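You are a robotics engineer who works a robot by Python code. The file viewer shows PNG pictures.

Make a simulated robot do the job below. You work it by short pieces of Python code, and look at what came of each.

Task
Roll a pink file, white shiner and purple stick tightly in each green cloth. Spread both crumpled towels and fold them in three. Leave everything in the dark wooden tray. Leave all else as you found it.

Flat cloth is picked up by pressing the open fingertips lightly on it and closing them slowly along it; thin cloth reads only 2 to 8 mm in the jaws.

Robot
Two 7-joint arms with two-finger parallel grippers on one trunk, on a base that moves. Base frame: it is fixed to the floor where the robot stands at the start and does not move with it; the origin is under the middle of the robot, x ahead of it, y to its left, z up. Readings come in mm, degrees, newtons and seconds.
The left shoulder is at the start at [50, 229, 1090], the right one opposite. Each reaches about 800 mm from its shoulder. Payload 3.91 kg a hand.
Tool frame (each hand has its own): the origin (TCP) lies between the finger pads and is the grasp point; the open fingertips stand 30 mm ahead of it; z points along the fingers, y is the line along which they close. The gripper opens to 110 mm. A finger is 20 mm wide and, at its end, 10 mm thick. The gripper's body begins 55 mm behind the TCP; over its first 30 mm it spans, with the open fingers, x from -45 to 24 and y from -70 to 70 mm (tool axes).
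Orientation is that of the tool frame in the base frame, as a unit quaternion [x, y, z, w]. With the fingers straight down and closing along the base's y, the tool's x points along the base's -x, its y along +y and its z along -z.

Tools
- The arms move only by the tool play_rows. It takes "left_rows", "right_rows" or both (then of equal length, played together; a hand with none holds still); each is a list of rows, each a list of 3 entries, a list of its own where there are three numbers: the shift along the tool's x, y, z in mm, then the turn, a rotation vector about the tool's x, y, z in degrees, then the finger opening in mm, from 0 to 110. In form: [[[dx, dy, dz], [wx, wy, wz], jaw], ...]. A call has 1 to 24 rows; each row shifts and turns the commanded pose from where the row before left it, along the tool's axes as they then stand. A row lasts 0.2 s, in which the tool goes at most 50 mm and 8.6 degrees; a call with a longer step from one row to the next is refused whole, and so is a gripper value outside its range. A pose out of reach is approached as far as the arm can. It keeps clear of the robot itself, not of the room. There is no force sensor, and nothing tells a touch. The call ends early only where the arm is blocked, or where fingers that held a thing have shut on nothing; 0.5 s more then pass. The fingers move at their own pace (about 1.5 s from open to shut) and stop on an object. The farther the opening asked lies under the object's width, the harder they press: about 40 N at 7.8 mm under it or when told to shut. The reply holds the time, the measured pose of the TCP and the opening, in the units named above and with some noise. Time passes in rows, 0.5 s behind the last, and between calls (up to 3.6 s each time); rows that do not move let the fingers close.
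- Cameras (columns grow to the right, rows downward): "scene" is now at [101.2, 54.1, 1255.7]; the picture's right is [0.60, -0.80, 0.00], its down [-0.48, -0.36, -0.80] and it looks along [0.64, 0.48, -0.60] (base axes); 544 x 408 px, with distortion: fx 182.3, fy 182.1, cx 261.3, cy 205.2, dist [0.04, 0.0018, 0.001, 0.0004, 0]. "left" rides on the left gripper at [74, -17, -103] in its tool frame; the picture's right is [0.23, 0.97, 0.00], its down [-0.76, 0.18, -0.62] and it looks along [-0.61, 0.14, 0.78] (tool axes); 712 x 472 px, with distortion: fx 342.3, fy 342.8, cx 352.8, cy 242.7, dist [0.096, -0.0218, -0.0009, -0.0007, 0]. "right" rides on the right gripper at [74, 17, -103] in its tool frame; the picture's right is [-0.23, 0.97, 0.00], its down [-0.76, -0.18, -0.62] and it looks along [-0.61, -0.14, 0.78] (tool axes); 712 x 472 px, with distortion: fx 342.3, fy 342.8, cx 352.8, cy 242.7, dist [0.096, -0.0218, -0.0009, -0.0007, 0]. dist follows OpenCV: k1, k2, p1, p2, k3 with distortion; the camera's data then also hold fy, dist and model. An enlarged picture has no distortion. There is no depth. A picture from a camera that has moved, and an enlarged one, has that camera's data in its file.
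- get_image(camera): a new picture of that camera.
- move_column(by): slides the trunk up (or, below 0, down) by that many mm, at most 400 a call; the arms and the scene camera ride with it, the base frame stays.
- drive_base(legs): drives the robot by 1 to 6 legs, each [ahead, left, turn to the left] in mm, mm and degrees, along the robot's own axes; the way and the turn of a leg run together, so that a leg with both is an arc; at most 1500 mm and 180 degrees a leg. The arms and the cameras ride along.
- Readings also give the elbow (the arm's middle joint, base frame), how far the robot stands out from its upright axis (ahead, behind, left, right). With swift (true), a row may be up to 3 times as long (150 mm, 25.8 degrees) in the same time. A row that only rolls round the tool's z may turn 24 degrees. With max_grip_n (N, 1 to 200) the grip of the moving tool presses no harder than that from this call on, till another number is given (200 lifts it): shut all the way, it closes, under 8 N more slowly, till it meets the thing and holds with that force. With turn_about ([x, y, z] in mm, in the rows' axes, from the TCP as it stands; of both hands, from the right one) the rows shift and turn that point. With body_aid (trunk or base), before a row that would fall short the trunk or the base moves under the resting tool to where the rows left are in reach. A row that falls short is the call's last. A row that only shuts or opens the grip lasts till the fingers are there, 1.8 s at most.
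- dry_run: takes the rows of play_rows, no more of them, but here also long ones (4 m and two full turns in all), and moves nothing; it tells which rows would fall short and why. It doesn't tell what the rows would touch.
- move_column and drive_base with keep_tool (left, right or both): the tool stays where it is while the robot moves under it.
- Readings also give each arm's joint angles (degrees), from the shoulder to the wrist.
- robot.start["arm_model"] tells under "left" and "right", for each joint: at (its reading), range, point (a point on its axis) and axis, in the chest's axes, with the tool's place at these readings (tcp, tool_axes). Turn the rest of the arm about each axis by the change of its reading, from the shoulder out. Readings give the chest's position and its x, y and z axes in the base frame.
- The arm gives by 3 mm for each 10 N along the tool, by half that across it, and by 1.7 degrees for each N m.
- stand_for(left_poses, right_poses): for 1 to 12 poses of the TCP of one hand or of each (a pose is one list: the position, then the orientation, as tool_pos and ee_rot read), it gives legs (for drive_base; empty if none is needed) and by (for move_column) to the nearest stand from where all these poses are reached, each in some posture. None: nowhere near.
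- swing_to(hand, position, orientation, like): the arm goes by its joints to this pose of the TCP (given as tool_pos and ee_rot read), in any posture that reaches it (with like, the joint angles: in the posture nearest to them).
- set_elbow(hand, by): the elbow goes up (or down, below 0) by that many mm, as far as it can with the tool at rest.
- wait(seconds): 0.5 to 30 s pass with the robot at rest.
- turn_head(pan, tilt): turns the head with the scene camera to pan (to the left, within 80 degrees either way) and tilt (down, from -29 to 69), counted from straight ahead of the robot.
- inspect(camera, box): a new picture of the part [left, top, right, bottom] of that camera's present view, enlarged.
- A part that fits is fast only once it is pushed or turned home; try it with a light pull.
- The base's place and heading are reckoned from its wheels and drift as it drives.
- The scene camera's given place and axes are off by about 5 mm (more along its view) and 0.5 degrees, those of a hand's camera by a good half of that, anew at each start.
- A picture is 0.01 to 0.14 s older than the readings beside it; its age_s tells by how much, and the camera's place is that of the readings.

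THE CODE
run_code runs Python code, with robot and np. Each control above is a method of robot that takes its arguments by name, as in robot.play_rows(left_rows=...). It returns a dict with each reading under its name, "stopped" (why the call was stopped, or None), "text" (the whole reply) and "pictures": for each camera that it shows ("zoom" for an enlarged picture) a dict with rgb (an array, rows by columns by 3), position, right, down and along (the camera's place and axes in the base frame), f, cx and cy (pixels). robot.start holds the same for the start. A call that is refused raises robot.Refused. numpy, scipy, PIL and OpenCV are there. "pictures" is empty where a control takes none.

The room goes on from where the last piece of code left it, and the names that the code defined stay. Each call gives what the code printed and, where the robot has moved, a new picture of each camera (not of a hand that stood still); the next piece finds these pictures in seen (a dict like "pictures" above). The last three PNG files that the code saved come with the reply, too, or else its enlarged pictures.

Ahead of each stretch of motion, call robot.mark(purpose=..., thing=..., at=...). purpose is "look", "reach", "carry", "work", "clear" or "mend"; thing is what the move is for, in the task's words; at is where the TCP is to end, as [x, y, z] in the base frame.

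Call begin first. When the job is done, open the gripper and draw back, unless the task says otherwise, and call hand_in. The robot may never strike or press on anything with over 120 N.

Request:
begin()

```text
The code runs in /workdir/runs/start0.
t: 0.0
left_tool_pos: [332.4, 448.2, 1055.6]
left_ee_rot: [-0.003, 1.0, 0.004, -0.001]
left_finger_gap: 110.0
left_joint angles: [13.4, 111.0, 0.3, 108.5, 113.7, -96.8, 17.7]
left_elbow: [43.9, 518.1, 1203.2]
right_tool_pos: [411.7, 11.1, 1022.8]
right_ee_rot: [-0.001, 1.0, -0.005, 0.001]
right_finger_gap: 110.0
right_joint angles: [106.7, 12.8, -87.6, 92.2, -73.6, 95.9, -99.6]
right_elbow: [343.9, -278.0, 1178.8]
trunk travel left (down, up): [-310.0, 193.0]
robot x, y, heading: [0.5, -0.3, -0.1]
stands out: [460.0, 300.0, 580.0, 330.0]
chest position: [-0.1, -0.0, 1090.2]
chest axes: [[1.0, 0.0, 0.0], [0.0, 1.0, 0.0], [0.0, 0.0, 1.0]]
head pan, tilt: [37.0, 36.6]
at 0 s; pictures: scene, right, left
```

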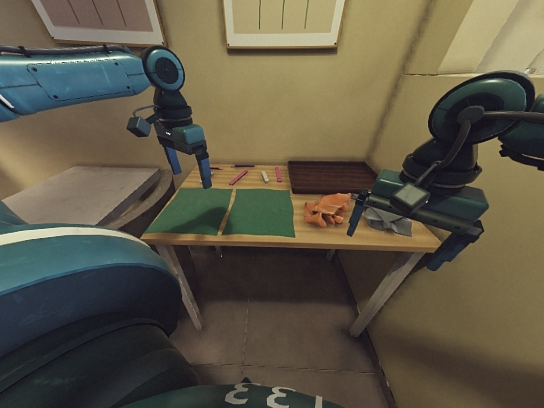

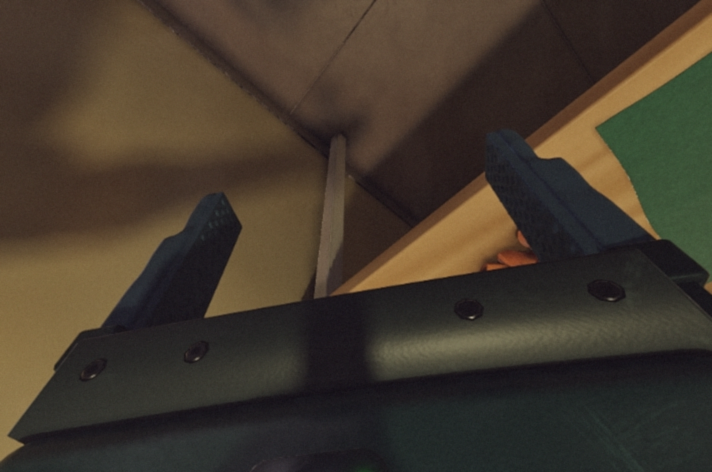

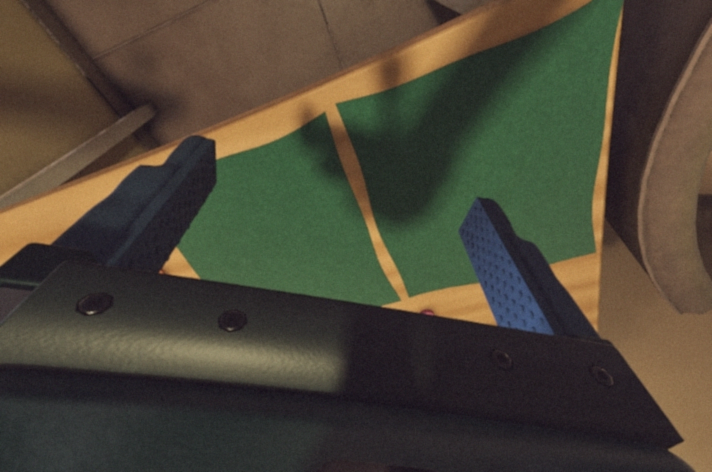

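```python
print(robot.start.keys())
for k,v in robot.start.items():
    if k not in ('pictures',): print(k, v)
for k,p in robot.start['pictures'].items():
    print(k,{a:(b if a!='rgb' else b.shape) for a,b in p.items()})
r1=robot.inspect(camera='scene',box=[130,140,300,260])
r2=robot.inspect(camera='scene',box=[280,140,450,260])
r3=robot.inspect(camera='scene',box=[195,150,300,205])
print({a:(b if a!='rgb' else b.shape) for a,b in r1['pictures']['zoom'].items()})
```

```text
dict_keys(['stopped', 'text', 't', 'left_tool_pos', 'left_ee_rot', 'left_finger_gap', 'left_joint angles', 'left_elbow', 'right_tool_pos', 'right_ee_rot', 'right_finger_gap', 'right_joint angles', 'right_elbow', 'trunk travel left (down, up)', 'robot x, y, heading', 'stands out', 'chest position', 'chest axes', 'head pan, tilt', 'pictures', 'arm_model'])
stopped None
text t: 0.0
left_tool_pos: [332.4, 448.2, 1055.6]
left_ee_rot: [-0.003, 1.0, 0.004, -0.001]
left_finger_gap: 110.0
left_joint angles: [13.4, 111.0, 0.3, 108.5, 113.7, -96.8, 17.7]
left_elbow: [43.9, 518.1, 1203.2]
right_tool_pos: [411.7, 11.1, 1022.8]
right_ee_rot: [-0.001, 1.0, -0.005, 0.001]
right_finger_gap: 110.0
right_joint angles: [106.7, 12.8, -87.6, 92.2, -73.6, 95.9, -99.6]
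right_elbow: [343.9, -278.0, 1178.8]
trunk travel left (down, up): [-310.0, 193.0]
robot x, y, heading: [0.5, -0.3, -0.1]
stands out: [460.0, 300.0, 580.0, 330.0]
chest position: [-0.1, -0.0, 1090.2]
chest axes: [[1.0, 0.0, 0.0], [0.0, 1.0, 0.0], [0.0, 0.0, 1.0]]
head pan, tilt: [37.0, 36.6]
t 0.0
left_tool_pos [332.4, 448.2, 1055.6]
left_ee_rot [-0.003, 1.0, 0.004, -0.001]
left_finger_gap 110.0
left_joint angles [13.4, 111.0, 0.3, 108.5, 113.7, -96.8, 17.7]
left_elbow [43.9, 518.1, 1203.2]
right_tool_pos [411.7, 11.1, 1022.8]
right_ee_rot [-0.001, 1.0, -0.005, 0.001]
right_finger_gap 110.0
right_joint angles [106.7, 12.8, -87.6, 92.2, -73.6, 95.9, -99.6]
right_elbow [343.9, -278.0, 1178.8]
trunk travel left (down, up) [-310.0, 193.0]
robot x, y, heading [0.5, -0.3, -0.1]
stands out [460.0, 300.0, 580.0, 330.0]
chest position [-0.1, -0.0, 1090.2]
chest axes [[1.0, 0.0, 0.0], [0.0, 1.0, 0.0], [0.0, 0.0, 1.0]]
head pan, tilt [37.0, 36.6]
arm_model {'left': {'at': [13.4, 111.05, 0.31, 108.52, 113.7, -96.77, 17.67], 'range': [[-66.0, 170.0], [-23.0, 147.0], [-147.0, 147.0], [2.0, 144.0], [-164.0, 164.0], [-115.0, 115.0], [-172.0, 172.0]], 'point': [[50.0, 164.6, 0.0], [50.0, 229.0, 0.0], [42.3, 315.8, 32.5], [43.6, 518.3, 113.0], [139.2, 507.3, 132.1], [332.5, 446.5, 155.2], [332.4, 447.0, 100.2]], 'axis': [[0.0, -1.0, 0.0], [0.9728, 0.0, 0.2318], [0.0832, -0.9333, -0.3494], [0.2215, 0.3591, -0.9066], [-0.9477, 0.2982, -0.1134], [-0.2993, -0.9541, -0.0077], [0.002, -0.0087, 1.0]], 'slides': [False, False, False, False, False, False, False], 'tcp': [332.2, 448.2, -34.8], 'tool_axes': [[-1.0, -0.0044, 0.002], [-0.0044, 1.0, 0.0087], [-0.002, 0.0087, -1.0]]}, 'right': {'at': [106.68, 12.76, -87.58, 92.21, -73.64, 95.88, -99.59], 'range': [[-66.0, 170.0], [-23.0, 147.0], [-147.0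, 147.0], [2.0, 144.0], [-164.0, 164.0], [-115.0, 115.0], [-172.0, 172.0]], 'point': [[50.0, -164.6, 0.0], [50.0, -229.0, 0.0], [136.9, -249.5, 26.0], [343.6, -278.0, 88.9], [378.1, -187.3, 103.5], [411.4, 13.0, 122.4], [411.5, 12.5, 67.4]], 'axis': [[0.0, -1.0, 0.0], [0.2871, 0.0, -0.9579], [0.9343, -0.2208, 0.28], [-0.2957, -0.0411, 0.9544], [0.1631, 0.9822, 0.0928], [-0.9864, 0.1641, -0.0034], [0.0017, -0.0101, -0.9999]], 'slides': [False, False, False, False, False, False, False], 'tcp': [411.7, 11.1, -67.6], 'tool_axes': [[-1.0, -0.0025, -0.0017], [-0.0025, 0.9999, -0.0101], [0.0017, -0.0101, -0.9999]]}}
scene {'position': array([ 101.2,   54.1, 1255.7]), 'right': array([ 0.6013, -0.799 ,  0.    ]), 'down': array([-0.4766, -0.3587, -0.8026]), 'along': array([ 0.6412,  0.4826, -0.5966]), 'f': 182.3, 'cx': 261.3, 'cy': 205.2, 'fy': 182.1, 'dist': array([0.04  , 0.0018, 0.001 , 0.0004, 0.    ]), 'model': 'radial', 'age_s': 0.049, 'rgb': (408, 544, 3)}
right {'position': array([ 337.8,   29.2, 1124.4]), 'right': array([ 0.2252,  0.9743, -0.0095]), 'down': array([ 0.7614, -0.17  ,  0.6257]), 'along': array([ 0.608 , -0.1481, -0.7801]), 'f': 342.3, 'cx': 352.8, 'cy': 242.7, 'fy': 342.8, 'dist': array([ 0.096 , -0.0218, -0.0009, -0.0007,  0.    ]), 'model': 'radial', 'age_s': 0.025, 'rgb': (472, 712, 3)}
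left {'position': array([ 259. ,  430.9, 1157.1]), 'right': array([-0.2311,  0.9729,  0.0094]), 'down': array([0.7626, 0.1752, 0.6228]), 'along': array([ 0.6043,  0.151 , -0.7824]), 'f': 342.3, 'cx': 352.8, 'cy': 242.7, 'fy': 342.8, 'dist': array([ 0.096 , -0.0218, -0.0009, -0.0007,  0.    ]), 'model': 'radial', 'age_s': 0.035, 'rgb': (472, 712, 3)}
{'position': array([ 101.2,   54.1, 1255.7]), 'right': array([ 0.6013, -0.799 ,  0.    ]), 'down': array([-0.4766, -0.3587, -0.8026]), 'along': array([ 0.6412,  0.4826, -0.5966]), 'f': 592.5, 'cx': 418.5, 'cy': 221.6, 'age_s': 0.049, 'rgb': (410, 544, 3)}
at 0 s; pictures: 002_zoom.png, 003_zoom.png, 004_zoom.png
```

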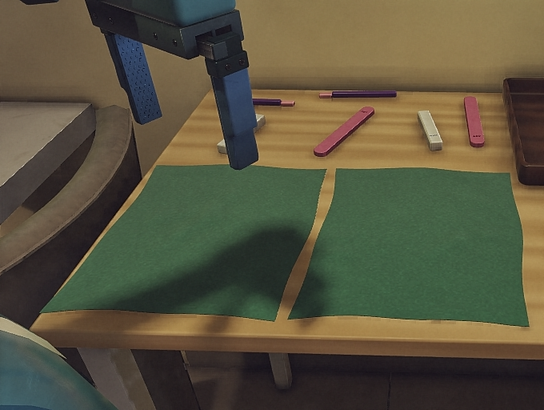

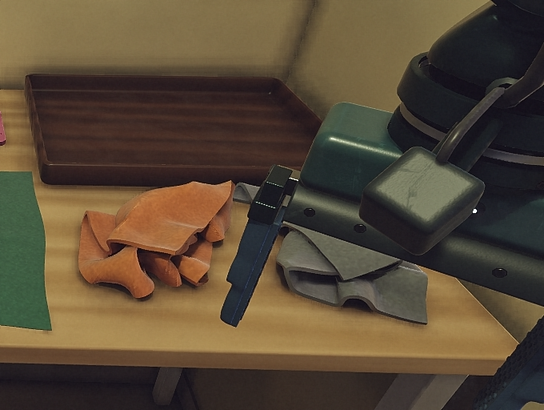

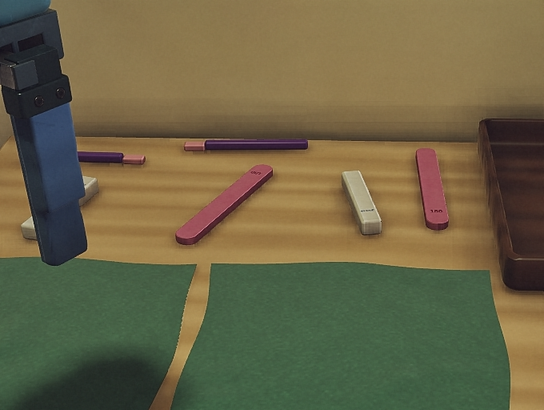

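```python
import cv2, os
from PIL import Image, ImageDraw
from scipy.spatial.transform import Rotation as Rot
np.set_printoptions(precision=1, suppress=True, linewidth=150)
def Kof(p): return np.array([[p['f'],0,p['cx']],[0,p.get('fy',p['f']),p['cy']],[0,0,1.]])
def Dof(p): return np.array(p['dist'],float) if 'dist' in p else np.zeros(5)
def Rof(p): return np.array([p['right'],p['down'],p['along']],float)
def ray(p,uv):
    uv=np.array(uv,float).reshape(-1,1,2)
    n=cv2.undistortPointsIter(uv,Kof(p),Dof(p),None,None,(3,50,1e-9)).reshape(-1,2)
    d=np.c_[n,np.ones(len(n))]@Rof(p)
    return d/np.linalg.norm(d,axis=1,keepdims=True)
def onz(p,uv,z):
    d=ray(p,uv); o=np.array(p['position'],float)
    P=o+d*((z-o[2])/d[:,2])[:,None]
    return P[0] if np.ndim(uv)==1 else P
def proj(p,P):
    P=np.array(P,float); one=P.ndim==1; P=P.reshape(-1,3)
    c=(P-p['position'])@Rof(p).T
    uv,_=cv2.projectPoints(c,np.zeros(3),np.zeros(3),Kof(p),Dof(p)); uv=uv.reshape(-1,2)
    return uv[0] if one else uv
def tri(obs):
    A=np.zeros((3,3));b=np.zeros(3)
    for p,uv in obs:
        d=ray(p,uv)[0];M=np.eye(3)-np.outer(d,d);A+=M;b+=M@p['position']
    X=np.linalg.solve(A,b)
    return X,[float(np.round(np.linalg.norm((np.eye(3)-np.outer(ray(p,uv)[0],ray(p,uv)[0]))@(X-p['position'])),1)) for p,uv in obs]
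S0=robot.start['pictures']
z1=r1['pictures']['zoom'];z2=r2['pictures']['zoom'];z3=r3['pictures']['zoom']
L=S0['left'];R=S0['right']
print(tri([(z1,(275,321)),(L,(337,104))]))
print(tri([(z1,(288,319)),(L,(326,112))]))
print(tri([(z1,(326,169)),(L,(409,296))]))
print(tri([(z1,(336,169)),(L,(400,300))]))
print(tri([(z1,(157,166)),(L,(595,252))]))
print(tri([(z1,(528,326)),(R,(596,127))]))
```

```text
(array([367.1, 444.7, 791.8]), [2.1, 2.1])
(array([377.1, 435.2, 792.6]), [2.1, 2.1])
(array([610.2, 604.5, 804.1]), [1.4, 1.4])
(array([620.8, 594.2, 803.6]), [2.3, 2.3])
(array([476. , 819.2, 796.9]), [4.2, 4.2])
(array([507.9, 217.6, 803.1]), [3.4, 3.4])
at 0 s; pictures: none, as the robot has not moved
```

```python
def ortho(p,z,c,ang,w,h,s=1.0):
    # view: up=direction ang (deg), centre c; s px/mm
    a=np.radians(ang); f=np.array([np.cos(a),np.sin(a)]); l=np.array([-f[1],f[0]])
    W=int(w*s);H=int(h*s)
    jj,ii=np.meshgrid(np.arange(W),np.arange(H))
    P=np.array(c[:2])+(-(jj-W/2)/s)[...,None]*l+(-(ii-H/2)/s)[...,None]*f
    P=np.concatenate([P,np.full((H,W,1),z)],-1).reshape(-1,3)
    cc=(P-p['position'])@Rof(p).T
    x=cc[:,0]/cc[:,2];y=cc[:,1]/cc[:,2];k=Dof(p);r2=x*x+y*y
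    rad=1+k[0]*r2+k[1]*r2*r2
    xd=x*rad+2*k[2]*x*y+k[3]*(r2+2*x*x);yd=y*rad+k[2]*(r2+2*y*y)+2*k[3]*x*y
    u=p['f']*xd+p['cx'];v=p.get('fy',p['f'])*yd+p['cy']
    bad=(cc[:,2]<=0)|(r2>3.5);u[bad]=-1;v[bad]=-1
    return cv2.remap(np.ascontiguousarray(p['rgb']),u.reshape(H,W).astype('f4'),v.reshape(H,W).astype('f4'),cv2.INTER_CUBIC)
for n,zz,uv in [('FL',z1,(28,329)),('F2',z1,(540,342)),('BL',z1,(211,90)),('FR',z2,(519,360)),('F3',z2,(0,346)),('B2',z2,(10,90))]:
    print(n,onz(zz,uv,797))
a=ortho(z1,797,[600,400],35,1400,800,0.8);b=ortho(z2,797,[600,400],35,1400,800,0.8)
Image.fromarray(np.maximum(a,b)).save('o.png')
Image.fromarray(S0['scene']['rgb']).resize((1632,1224),Image.LANCZOS).save('s.png')
```

```text
FL [199.2 637.7 797. ]
F2 [504.3 202.6 797. ]
BL [689.4 977.4 797. ]
FR [ 753.5 -157.9  797. ]
F3 [467.1 252.3 797. ]
B2 [986.  559.2 797. ]
at 0 s; pictures: o.png, s.png
```

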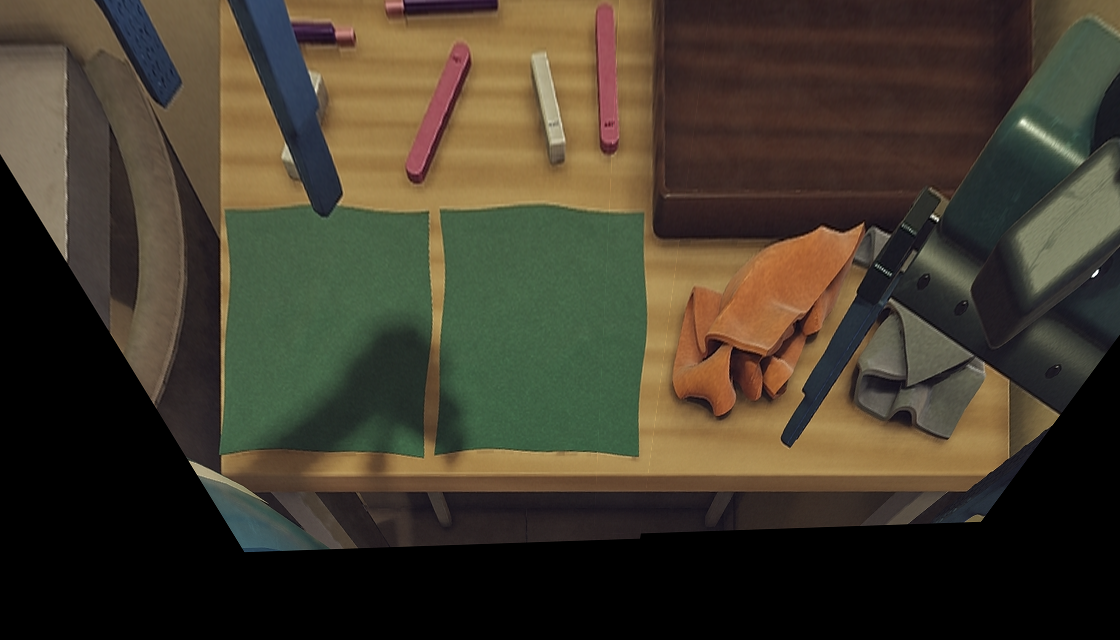

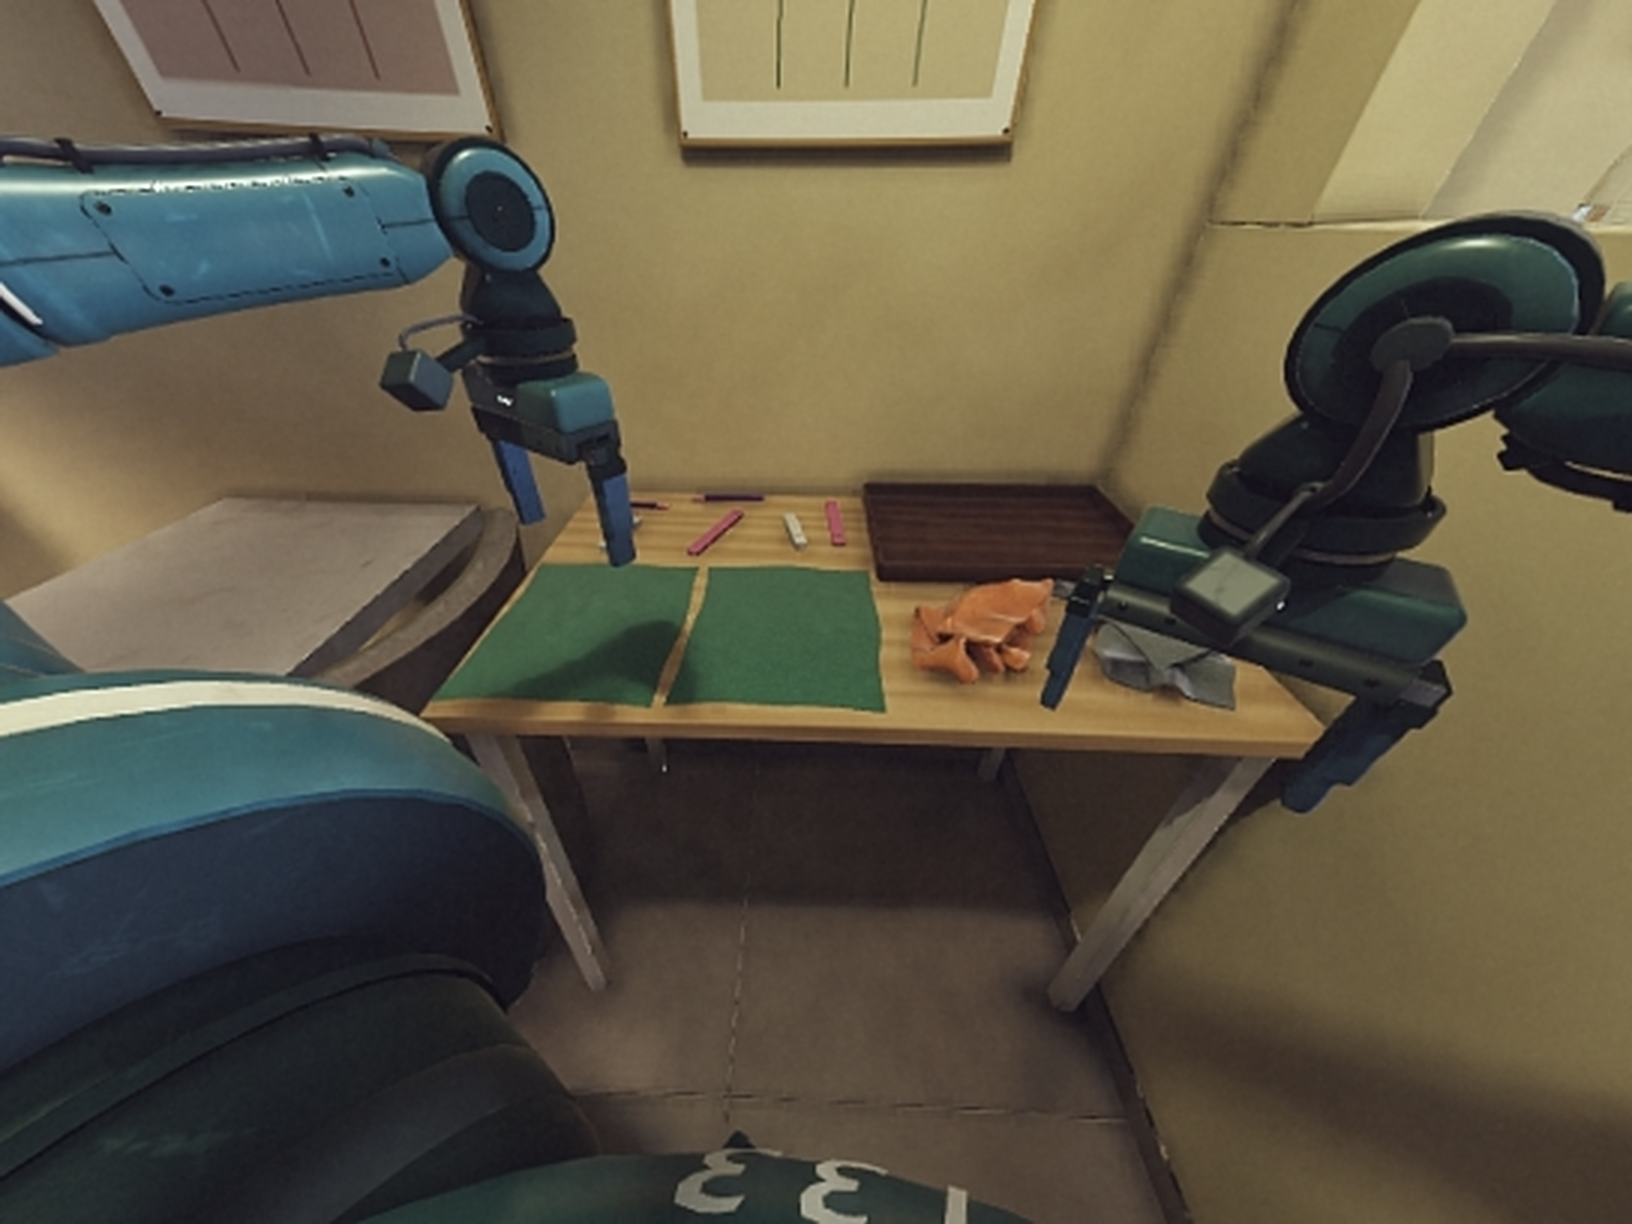

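```python
A=np.radians(35); FU=np.array([np.cos(A),np.sin(A),0]); FV=np.array([-np.sin(A),np.cos(A),0]); TB=np.array([FU,FV,[0,0,1.]]) # rows: table axes in base
def T(P): return np.array(P,float)@TB.T   # base->table
def B(P): return np.array(P,float)@TB     # table->base
sc=S0['scene']
for n,uv in [('wallfloor1',(1165/3,1170/3)),('wallfloor2',(1010/3,770/3)),('legFR',(1065/3,1008/3)),('legFL',(598/3,990/3)),('legBR',(987/3,780/3))]:
    print(n,T(onz(sc,uv,0)))
robot.mark(purpose='look',thing='room beside the table',at=[332,448,1056])
r=robot.turn_head(pan=78,tilt=40)
print(r['text'])
```

```text
wallfloor1 [ 348.  -610.9    0. ]
wallfloor2 [1107.6 -605.5    0. ]
legFR [ 553.9 -540.2    0. ]
legFL [548.2 369.5   0. ]
legBR [1071.4 -533.6    0. ]
t: 1.5
left_tool_pos: [332.4, 448.2, 1055.6]
left_ee_rot: [-0.003, 1.0, 0.004, -0.001]
left_finger_gap: 110.0
left_joint angles: [13.4, 111.0, 0.3, 108.5, 113.7, -96.8, 17.7]
left_elbow: [43.9, 518.1, 1203.2]
right_tool_pos: [411.7, 11.1, 1022.8]
right_ee_rot: [-0.001, 1.0, -0.005, 0.001]
right_finger_gap: 110.0
right_joint angles: [106.7, 12.8, -87.6, 92.2, -73.6, 95.9, -99.6]
right_elbow: [343.9, -278.0, 1178.8]
trunk travel left (down, up): [-310.0, 193.0]
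robot x, y, heading: [0.5, -0.3, -0.1]
stands out: [460.0, 300.0, 580.0, 330.0]
chest position: [-0.1, -0.0, 1090.2]
chest axes: [[1.0, 0.0, 0.0], [0.0, 1.0, 0.0], [0.0, 0.0, 1.0]]
head pan, tilt: [78.0, 39.9]
at 1 s; pictures: scene
```

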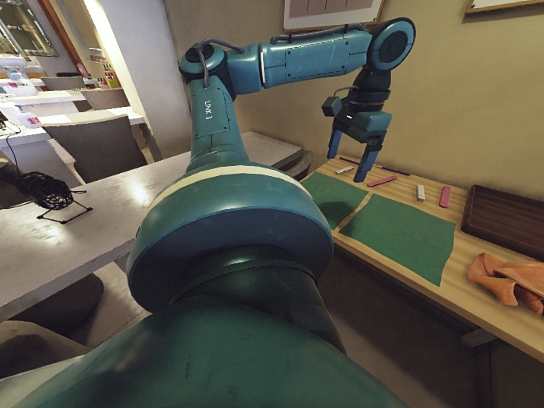

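```python
sc=seen['scene']; S1=sc
for z in (720,760,800):
    print(z,[T(onz(sc,uv,z)) for uv in [(2,307),(128,243),(302,150),(250,131),(60,215)]], T(onz(S0['scene'],(477/3,505/3),z)),T(onz(S0['scene'],(295/3,670/3),z)))
print(tri([(sc,(302,150)),(S0['scene'],(477/3,505/3))]))
print('chair',[T(onz(sc,uv,450)) for uv in [(103,285),(60,335)]])
Image.fromarray(sc['rgb']).resize((1360,1020),Image.LANCZOS).save('s.png')
def quatT(Rt): return Rot.from_matrix(TB.T@Rt).as_quat()
DOWN=np.array([[-1,0,0],[0,1,0],[0,0,-1.]]).T
def pose(p,Rt): return list(map(float,B(p)))+list(map(float,quatT(Rt)))
print(robot.stand_for(left_poses=[pose([1080,330,830],DOWN),pose([580,330,830],DOWN)],right_poses=[pose([1080,120,830],DOWN),pose([580,120,830],DOWN)])['text'])
```

```text
720 [array([-206. ,  687.4,  720. ]), array([ 73.3, 680.8, 720. ]), array([1192.4,  681. ,  720. ]), array([1225. , 1239.6,  720. ]), array([ -54.8, 1036.2,  720. ])] [1222.8  705.4  720. ] [682.8 696.1 720. ]
760 [array([-183.8,  638.8,  760. ]), array([ 74.4, 632.7, 760. ]), array([1109.2,  632.9,  760. ]), array([1139.3, 1149.4,  760. ]), array([-44.1, 961.4, 760. ])] [1140.   651.7  760. ] [640.3 643.1 760. ]
800 [array([-161.6,  590.2,  800. ]), array([ 75.5, 584.6, 800. ]), array([1025.9,  584.8,  800. ]), array([1053.6, 1059.2,  800. ]), array([-33.3, 886.5, 800. ])] [1057.2  598.   800. ] [597.8 590.1 800. ]
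(array([ 533.5, 1125.9,  780.1]), [6.7, 6.7])
chair [array([-85.1, 832.2, 450. ]), array([-231. ,  729.6,  450. ])]
legs: None
by: None
at 1 s; pictures: scene, s.png
```

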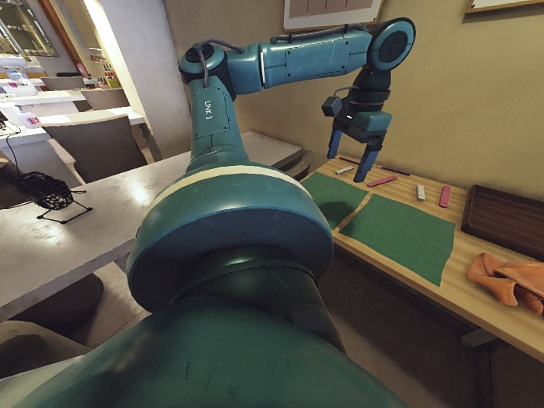

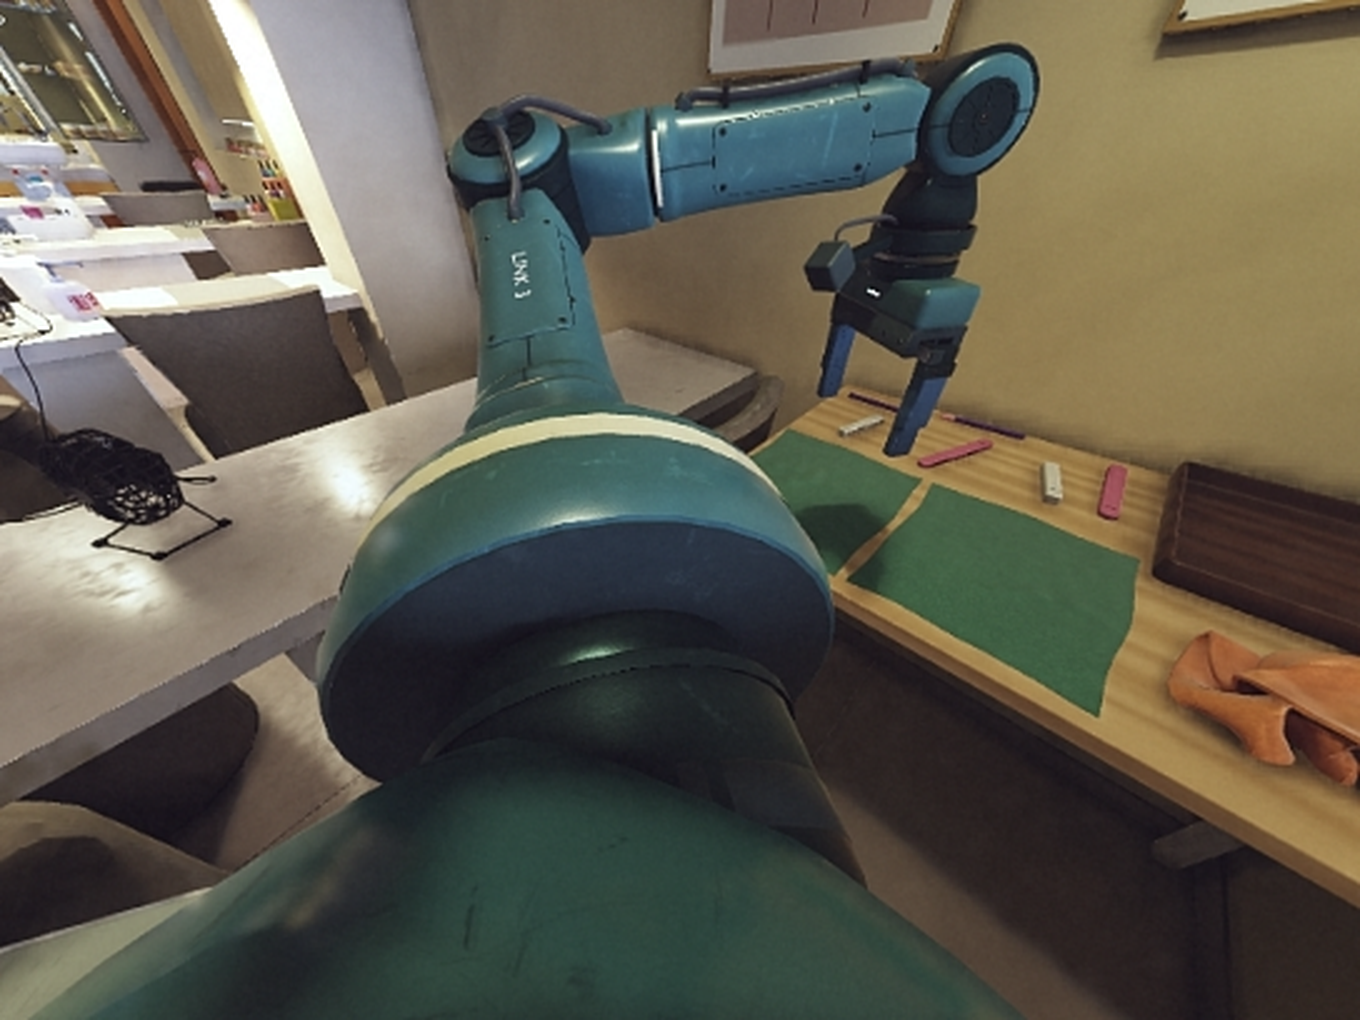

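```python
def RT(yaw=0,pitch=0,roll=0):
    # yaw about table z; pitch>0: fingers point forward(+u) ; applied in table axes
    return Rot.from_euler('z',yaw,degrees=True).as_matrix()@Rot.from_euler('y',-pitch,degrees=True).as_matrix()@Rot.from_euler('x',roll,degrees=True).as_matrix()@DOWN
for u in (800,900,950,1000,1050,1080):
    s=robot.stand_for(left_poses=[pose([u,330,830],DOWN)],right_poses=[pose([u,-120,830],DOWN)])
    print(u,s['text'].replace('\n',' | '))
for u in (1080,1100):
  for pt in (20,35):
    s=robot.stand_for(left_poses=[pose([u,330,830],RT(0,pt))],right_poses=[pose([u,-120,830],RT(0,pt))])
    print(u,pt,s['text'].replace('\n',' | '))
za=robot.inspect(camera='scene',box=[330,145,420,200])['pictures']['zoom']
zb=robot.inspect(camera='scene',box=[385,165,475,225])['pictures']['zoom']
zc=robot.inspect(camera='scene',box=[454,230,544,320])['pictures']['zoom']
```

```text
800 legs: [[225.0, 225.0, 0.0], [0.0, 0.0, 30.0]] | by: 0.0
900 legs: [[300.0, 225.0, 0.0], [0.0, 0.0, 30.0]] | by: 0.0
950 legs: [[300.0, 225.0, 0.0], [0.0, 0.0, 30.0]] | by: -100.0
1000 legs: None | by: None
1050 legs: None | by: None
1080 legs: None | by: None
1080 20 legs: None | by: None
1080 35 legs: [[300.0, 225.0, 0.0], [0.0, 0.0, 30.0]] | by: -100.0
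1100 20 legs: None | by: None
1100 35 legs: None | by: None
at 1 s; pictures: scene, 019_zoom.png, 020_zoom.png, 021_zoom.png
```

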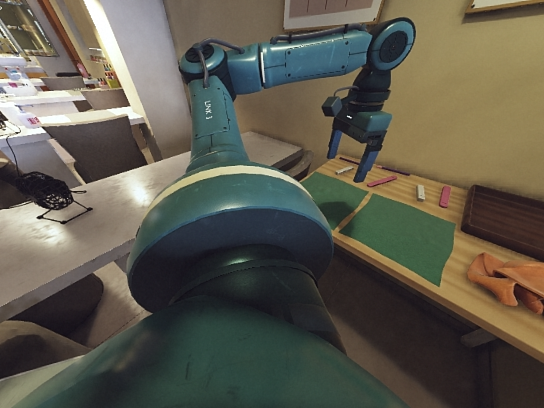

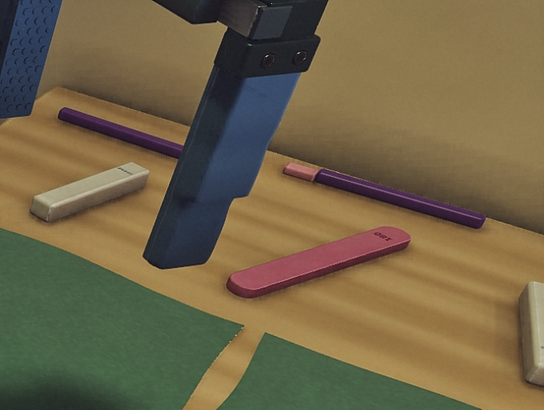

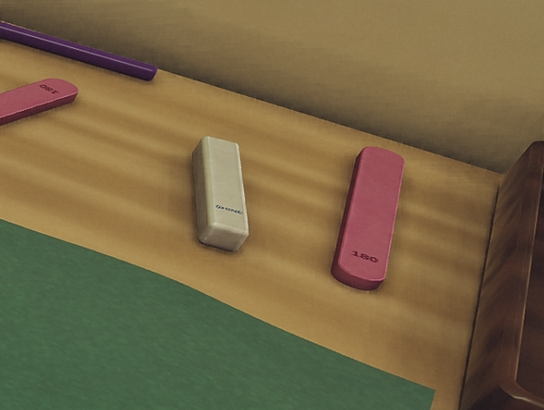

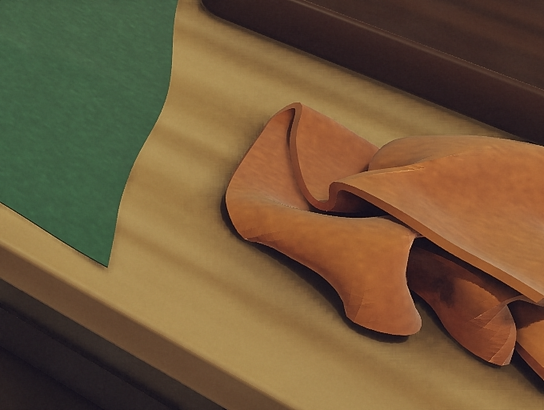

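```python
ZT=797
print('stick1',T(onz(za,(61,114),ZT+5)),T(onz(z3,(145,160),ZT+5)))
print('stick2',T(onz(za,(286,170),ZT+5)),T(onz(za,(484,222),ZT+5)),T(onz(z3,(184,146),ZT+5)),T(onz(z3,(308,145),ZT+5)))
print('sh1',[T(onz(za,uv,ZT+13)) for uv in [(33,196),(50,206),(150,170),(133,162)]],T(onz(za,(48,222),ZT)))
print('sh2',[T(onz(zb,uv,ZT+13)) for uv in [(208,226),(248,235),(238,142),(203,136)]])
print('f1',[T(onz(za,uv,ZT+7)) for uv in [(232,285),(404,231)]])
print('f2',[T(onz(zb,uv,ZT+7)) for uv in [(358,279),(384,147),(339,262),(386,270)]])
print('back edge',T(onz(za,(55,88),ZT)),T(onz(zb,(495,172),ZT)))
AM=robot.start['arm_model']
def fk(h,q):
    m=AM[h];Rm=np.eye(3);t=np.zeros(3);pts=[];axs=[]
    for i in range(7):
        a=np.array(m['axis'][i]);a=a/np.linalg.norm(a);p=np.array(m['point'][i])
        pts.append(Rm@p+t);axs.append(Rm@a)
        Ri=Rot.from_rotvec(a*np.radians(q[i]-m['at'][i])).as_matrix()
        t=t+Rm@(p-Ri@p);Rm=Rm@Ri
    return Rm@np.array(m['tcp'])+t,Rm@np.array(m['tool_axes']).T,np.array(pts),np.array(axs)
from scipy.optimize import least_squares
def ik(h,p,Rt,q0,w=0.02):
    rg=np.array(AM[h]['range']);q0=np.clip(q0,rg[:,0]+1,rg[:,1]-1)
    def f(q):
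        a,b,_,_=fk(h,q);return np.r_[a-p,3*np.degrees(Rot.from_matrix(b@Rt.T).as_rotvec()),w*(q-q0)]
    s=least_squares(f,q0,bounds=(rg[:,0],rg[:,1]),max_nfev=60)
    return s.x,np.linalg.norm(s.fun[:6])
for ub,zc_ in [(360,1090),(360,1000),(375,1000),(390,1000),(390,1090)]:
  for pt in (25,30,35,45):
    p=np.array([1090,0,815])-np.array([ub,-229,zc_])
    q,e=ik('left',p,RT(0,pt),np.array([80,30,0,40,0,0,0.]))
    print(ub,zc_,pt,q,round(e,1))
```

```text
stick1 [1068.7  370.3  802. ] [1062.2  236.   802. ]
stick2 [1095.7  192.4  802. ] [1111.6   56.1  802. ] [1099.5  199.4  802. ] [1106.9   60.1  802. ]
sh1 [array([901.9, 317.5, 810. ]), array([896.4, 301.2, 810. ]), array([1004.1,  268.6,  810. ]), array([1008. ,  283.9,  810. ])] [896.3 299.2 797. ]
sh2 [array([914.6,  -8.2, 810. ]), array([920.5, -27.2, 810. ]), array([1031.6,   -3.5,  810. ]), array([1024.3,   14.6,  810. ])]
f1 [array([890.7, 163.8, 804. ]), array([1051.7,   96.4,  804. ])]
f2 [array([926.5, -81.8, 804. ]), array([1102.6,  -75. ,  804. ]), array([937.8, -71.6, 804. ]), array([947.4, -92.4, 804. ])]
back edge [1127.2  401.9  797. ] [1131.7 -132.9  797. ]
360 1090 25 [ 71.1   0.5  -2.8  18.7   2.6 -64.8   0.5] 0.0
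360 1090 30 [ 62.8   1.7  -5.8  33.8   5.  -66.4   2. ] 0.0
360 1090 35 [ 57.6   2.9  -7.6  42.3   6.2 -64.5   3.3] 0.0
360 1090 45 [ 50.    5.5 -11.3  53.2   7.5 -57.2   6.8] 0.0
360 1000 25 [ 74.2   1.2  -4.7  29.8   4.4 -78.9   1.3] 0.0
360 1000 30 [ 68.    2.5  -7.   41.1   6.4 -78.7   2.7] 0.0
360 1000 35 [ 63.3   3.8  -8.7  49.    7.7 -76.7   4.1] 0.0
360 1000 45 [ 55.7   6.2 -11.   60.2   8.5 -69.8   6.8] 0.0
375 1000 25 [ 68.5   2.6  -6.9  41.4   6.7 -84.6   2.7] 0.0
375 1000 30 [ 63.8   3.9  -8.7  49.7   8.2 -82.9   4.1] 0.0
375 1000 35 [ 59.8   5.3 -10.2  56.3   9.2 -80.2   5.6] 0.0
375 1000 45 [ 52.9   7.9 -12.5  66.2   9.8 -72.5   8.5] 0.0
390 1000 25 [ 64.4   4.   -8.7  50.    8.6 -88.8   4.1] 0.0
390 1000 30 [ 60.6   6.5 -12.4  56.9  11.8 -86.2   6.7] 0.0
390 1000 35 [ 56.9   7.3 -12.4  62.7  11.3 -83.    7.6] 0.0
390 1000 45 [ 50.3   9.1 -13.2  71.6  10.4 -75.    9.8] 0.0
390 1090 25 [ 57.9   3.3  -8.1  45.    7.3 -77.4   3.5] 0.0
390 1090 30 [ 53.8   5.8 -12.2  52.   10.4 -74.6   6.2] 0.0
390 1090 35 [ 49.9   5.9 -11.1  57.5   8.9 -71.3   6.4] 0.0
390 1090 45 [ 43.4   7.7 -12.4  65.6   8.1 -62.6   9. ] 0.0
at 1 s; pictures: none, as the robot has not moved
```

```python
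def legs_end(legs):
    x=np.zeros(2);h=0
    for a,l,t in legs:
        c,s=np.cos(np.radians(h)),np.sin(np.radians(h));x+=np.array([c*a-s*l,s*a+c*l]);h+=t
    return T([x[0],x[1],0])[:2],h-35
for hand,u,v,pt in [('left',1065,300,15),('left',1065,300,5),('left',1104,130,15),('left',1104,130,5),('left',1104,130,25),('right',1104,130,15),('right',1104,130,5),('right',1065,300,15),('left',950,550,0),('left',950,450,0),('left',900,650,0),('right',900,-450,0),('left',1000,-400,0)]:
    s=robot.stand_for(**{hand+'_poses':[pose([u,v,830],RT(0,pt))]})
    print(hand,u,v,pt,legs_end(s['legs']) if s['legs'] is not None else None,s['by'])
im=S0['scene']['rgb'][230:300,170:360].astype(float);im=np.clip(im*3,0,255).astype('u1')
zf=robot.inspect(camera='scene',box=[330,240,480,350])['pictures']['zoom']
Image.fromarray(im).resize((1330,490),Image.LANCZOS).save('a.png')
Image.fromarray(np.clip(zf['rgb']*3.,0,255).astype('u1')).save('b.png')
```

```text
left 1065 300 15 (array([294.9, 159.7]), -65.0) -100.0
left 1065 300 5 (array([313.4,  55.3]), -50.0) 0.0
left 1104 130 15 (array([313.4,  55.3]), -65.0) -100.0
left 1104 130 5 (array([313.4,  55.3]), -65.0) 0.0
left 1104 130 25 (array([313.4,  55.3]), -65.0) 0.0
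right 1104 130 15 (array([294.9, 159.7]), 55.0) 0.0
right 1104 130 5 (array([294.9, 159.7]), 55.0) -100.0
right 1065 300 15 (array([294.9, 159.7]), 55.0) 0.0
left 950 550 0 (array([294.9, 159.7]), -35.0) 0.0
left 950 450 0 (array([294.9, 159.7]), -50.0) 0.0
left 900 650 0 (array([294.9, 159.7]), -35.0) 0.0
right 900 -450 0 (array([393.2, -92.2]), -5.0) 0.0
left 1000 -400 0 (array([ 307.2, -215.1]), -95.0) 0.0
at 1 s; pictures: scene, a.png, b.png
```

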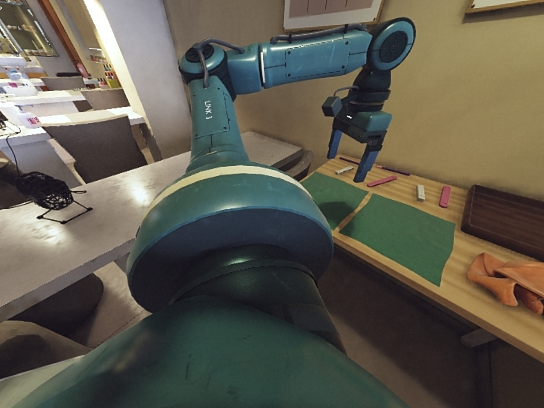

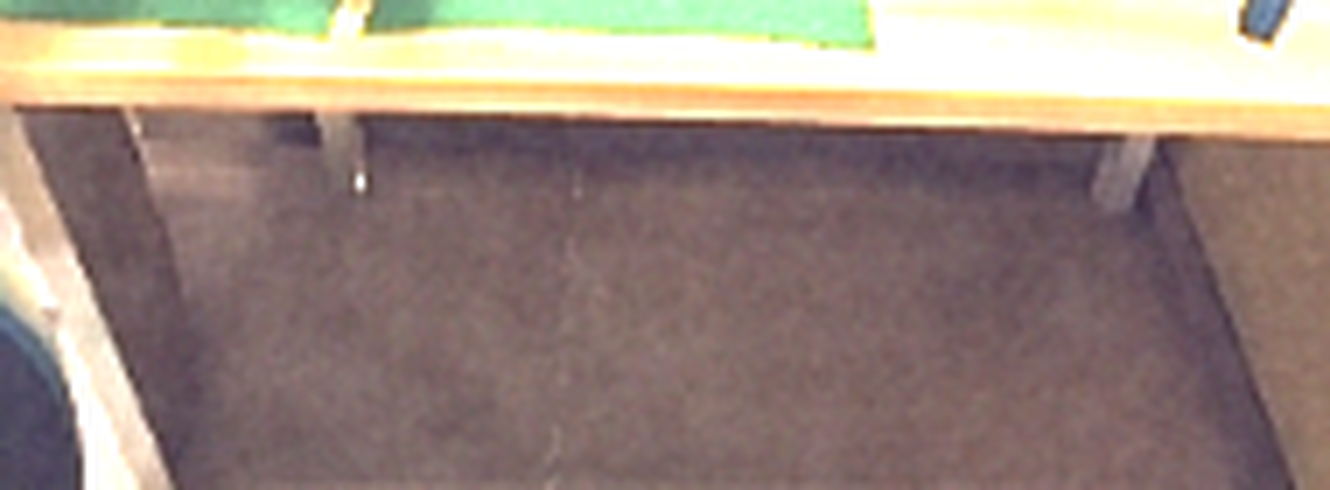

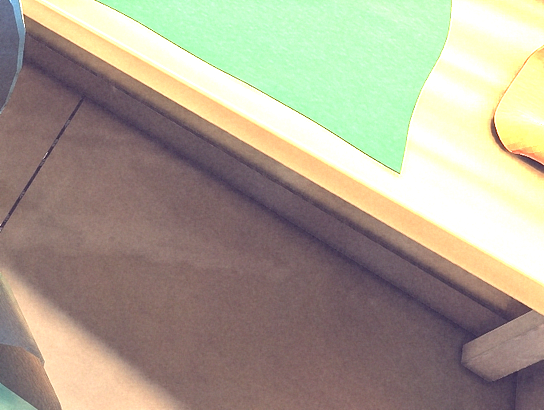

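```python
print([T(onz(zf,uv,0)) for uv in [(82,100),(462,340),(463,370),(495,381)]])
print([T(onz(zf,uv,70)) for uv in [(150,110),(500,316)]])
robot.mark(purpose='reach',thing='table with the green cloths',at=list(B([640,330,1055])))
robot.turn_head(pan=0,tilt=48)
g=B([300,50,0])
r=robot.drive_base(legs=[[0,0,35],[300,50,0]])
print(r['text'])
```

```text
[array([1119.1,   90.2,    0. ]), array([1111.2, -517.9,    0. ]), array([1062.4, -523.3,    0. ]), array([1077.5, -559.9,    0. ])]
[array([1128.2,  -15.1,   70. ]), array([1132.7, -525. ,   70. ])]
t: 7.4
left_tool_pos: [238.4, 764.7, 1055.3]
left_ee_rot: [-0.297, 0.955, 0.004, -0.002]
left_finger_gap: 110.0
left_joint angles: [13.4, 111.1, 0.3, 108.5, 113.7, -96.8, 17.7]
left_elbow: [-39.0, 660.0, 1203.0]
right_tool_pos: [550.7, 449.0, 1022.5]
right_ee_rot: [-0.297, 0.955, -0.005, 0.002]
right_finger_gap: 110.0
right_joint angles: [106.7, 12.7, -87.6, 92.2, -73.6, 95.9, -99.6]
right_elbow: [657.1, 172.0, 1178.9]
trunk travel left (down, up): [-310.0, 193.0]
robot x, y, heading: [215.6, 209.3, 34.1]
stands out: [460.0, 300.0, 580.0, 330.0]
chest position: [217.0, 207.5, 1090.1]
chest axes: [[0.8256, 0.5642, -0.0003], [-0.5642, 0.8256, 0.0], [0.0002, 0.0002, 1.0]]
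head pan, tilt: [-0.1, 47.9]
at 7 s; pictures: scene, right, left
```

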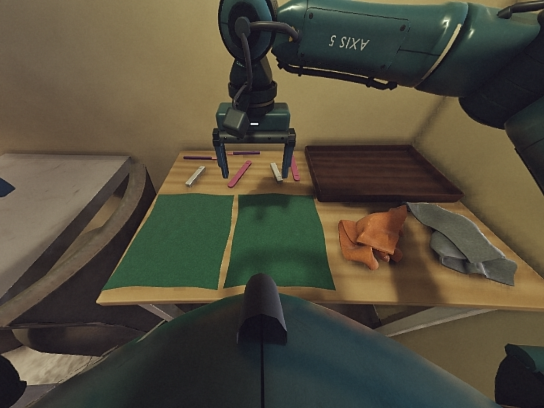

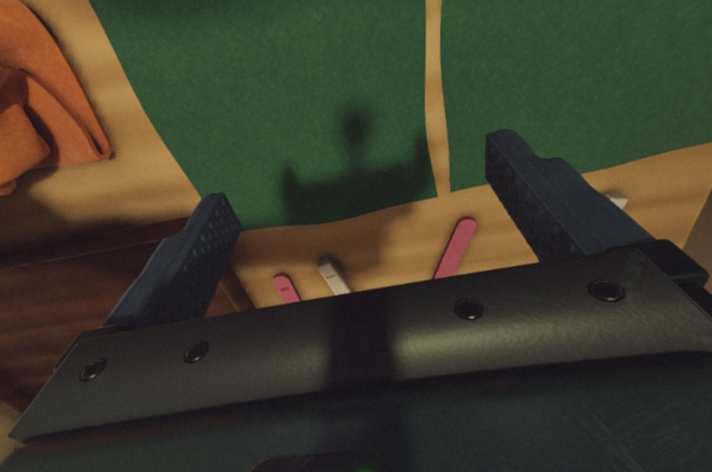

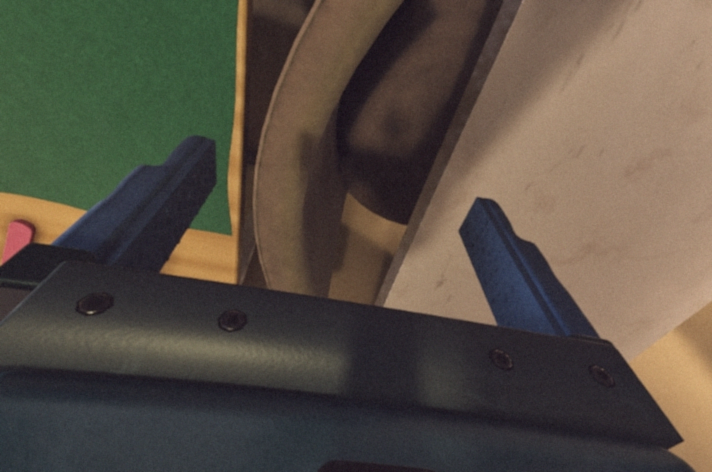

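```python
def zoom(box,cam='scene'): return robot.inspect(camera=cam,box=[int(b) for b in box])['pictures']['zoom']
def zoomT(u0,u1,v0,v1,z=None,cam='scene',p=None):
    z=ZT if z is None else z
    p=p or robot.get_image(camera=cam)['pictures'][cam]
    uv=proj(p,[B([a,b,c]) for a in(u0,u1) for b in (v0,v1) for c in (z,z+30)])
    H,W=p['rgb'].shape[:2]
    lo=np.maximum(uv.min(0),0);hi=np.minimum(uv.max(0),[W,H])
    return zoom([lo[0],lo[1],hi[0],hi[1]],cam)
def topview(ps,u0,u1,v0,v1,z=None,s=1.0,name='top.png',grid=50,gain=1.0):
    z=ZT if z is None else z
    out=None
    for p in ps:
        o=ortho(p,z,B([(u0+u1)/2,(v0+v1)/2,0]),np.degrees(np.arctan2(TB[0,1],TB[0,0])),v1-v0,u1-u0,s)
        if out is None: out=o
        else:
            m=cv2.erode((o.sum(2)>0).astype('u1'),np.ones((7,7)))>0; out[m]=o[m]
    out=np.clip(out*gain,0,255).astype('u1')
    im=Image.fromarray(out);d=ImageDraw.Draw(im,'RGBA')
    if grid:
        for u in range(int(np.ceil(u0/grid))*grid,int(u1)+1,grid):
            y=(u1-u)*s;d.line([(0,y),(im.width,y)],fill=(255,255,255,50));d.text((2,y-11),str(u),fill=(255,255,0,255))
        for v in range(int(np.ceil(v0/grid))*grid,int(v1)+1,grid):
            x=(v1-v)*s;d.line([(x,0),(x,im.height)],fill=(255,255,255,50));d.text((x+2,2),str(v),fill=(255,255,0,255))
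    if name: im.save(name)
    return im
S2=dict(seen);sc=seen['scene']
za=zoom([170,135,260,200]);zb=zoom([230,135,320,200]);zc=zoom([90,180,240,310]);zd=zoom([210,180,350,310]);ze=zoom([325,190,425,280]);zf=zoom([400,190,544,320]);zg=zoom([295,130,475,215])
topview([sc,zg,zc,zd,zf,ze,za,zb],480,1180,-640,460,s=1.3)
Image.fromarray(np.hstack([za['rgb'],zb['rgb']])).save('a.png')
print(za['rgb'].shape,ze['rgb'].shape,zf['rgb'].shape)
h=min(ze['rgb'].shape[0],zf['rgb'].shape[0]);Image.fromarray(np.hstack([ze['rgb'][:h],zf['rgb'][:h]])).save('b.png')
```

```text
(410, 544, 3) (410, 544, 3) (410, 544, 3)
at 7 s; pictures: top.png, a.png, b.png
```

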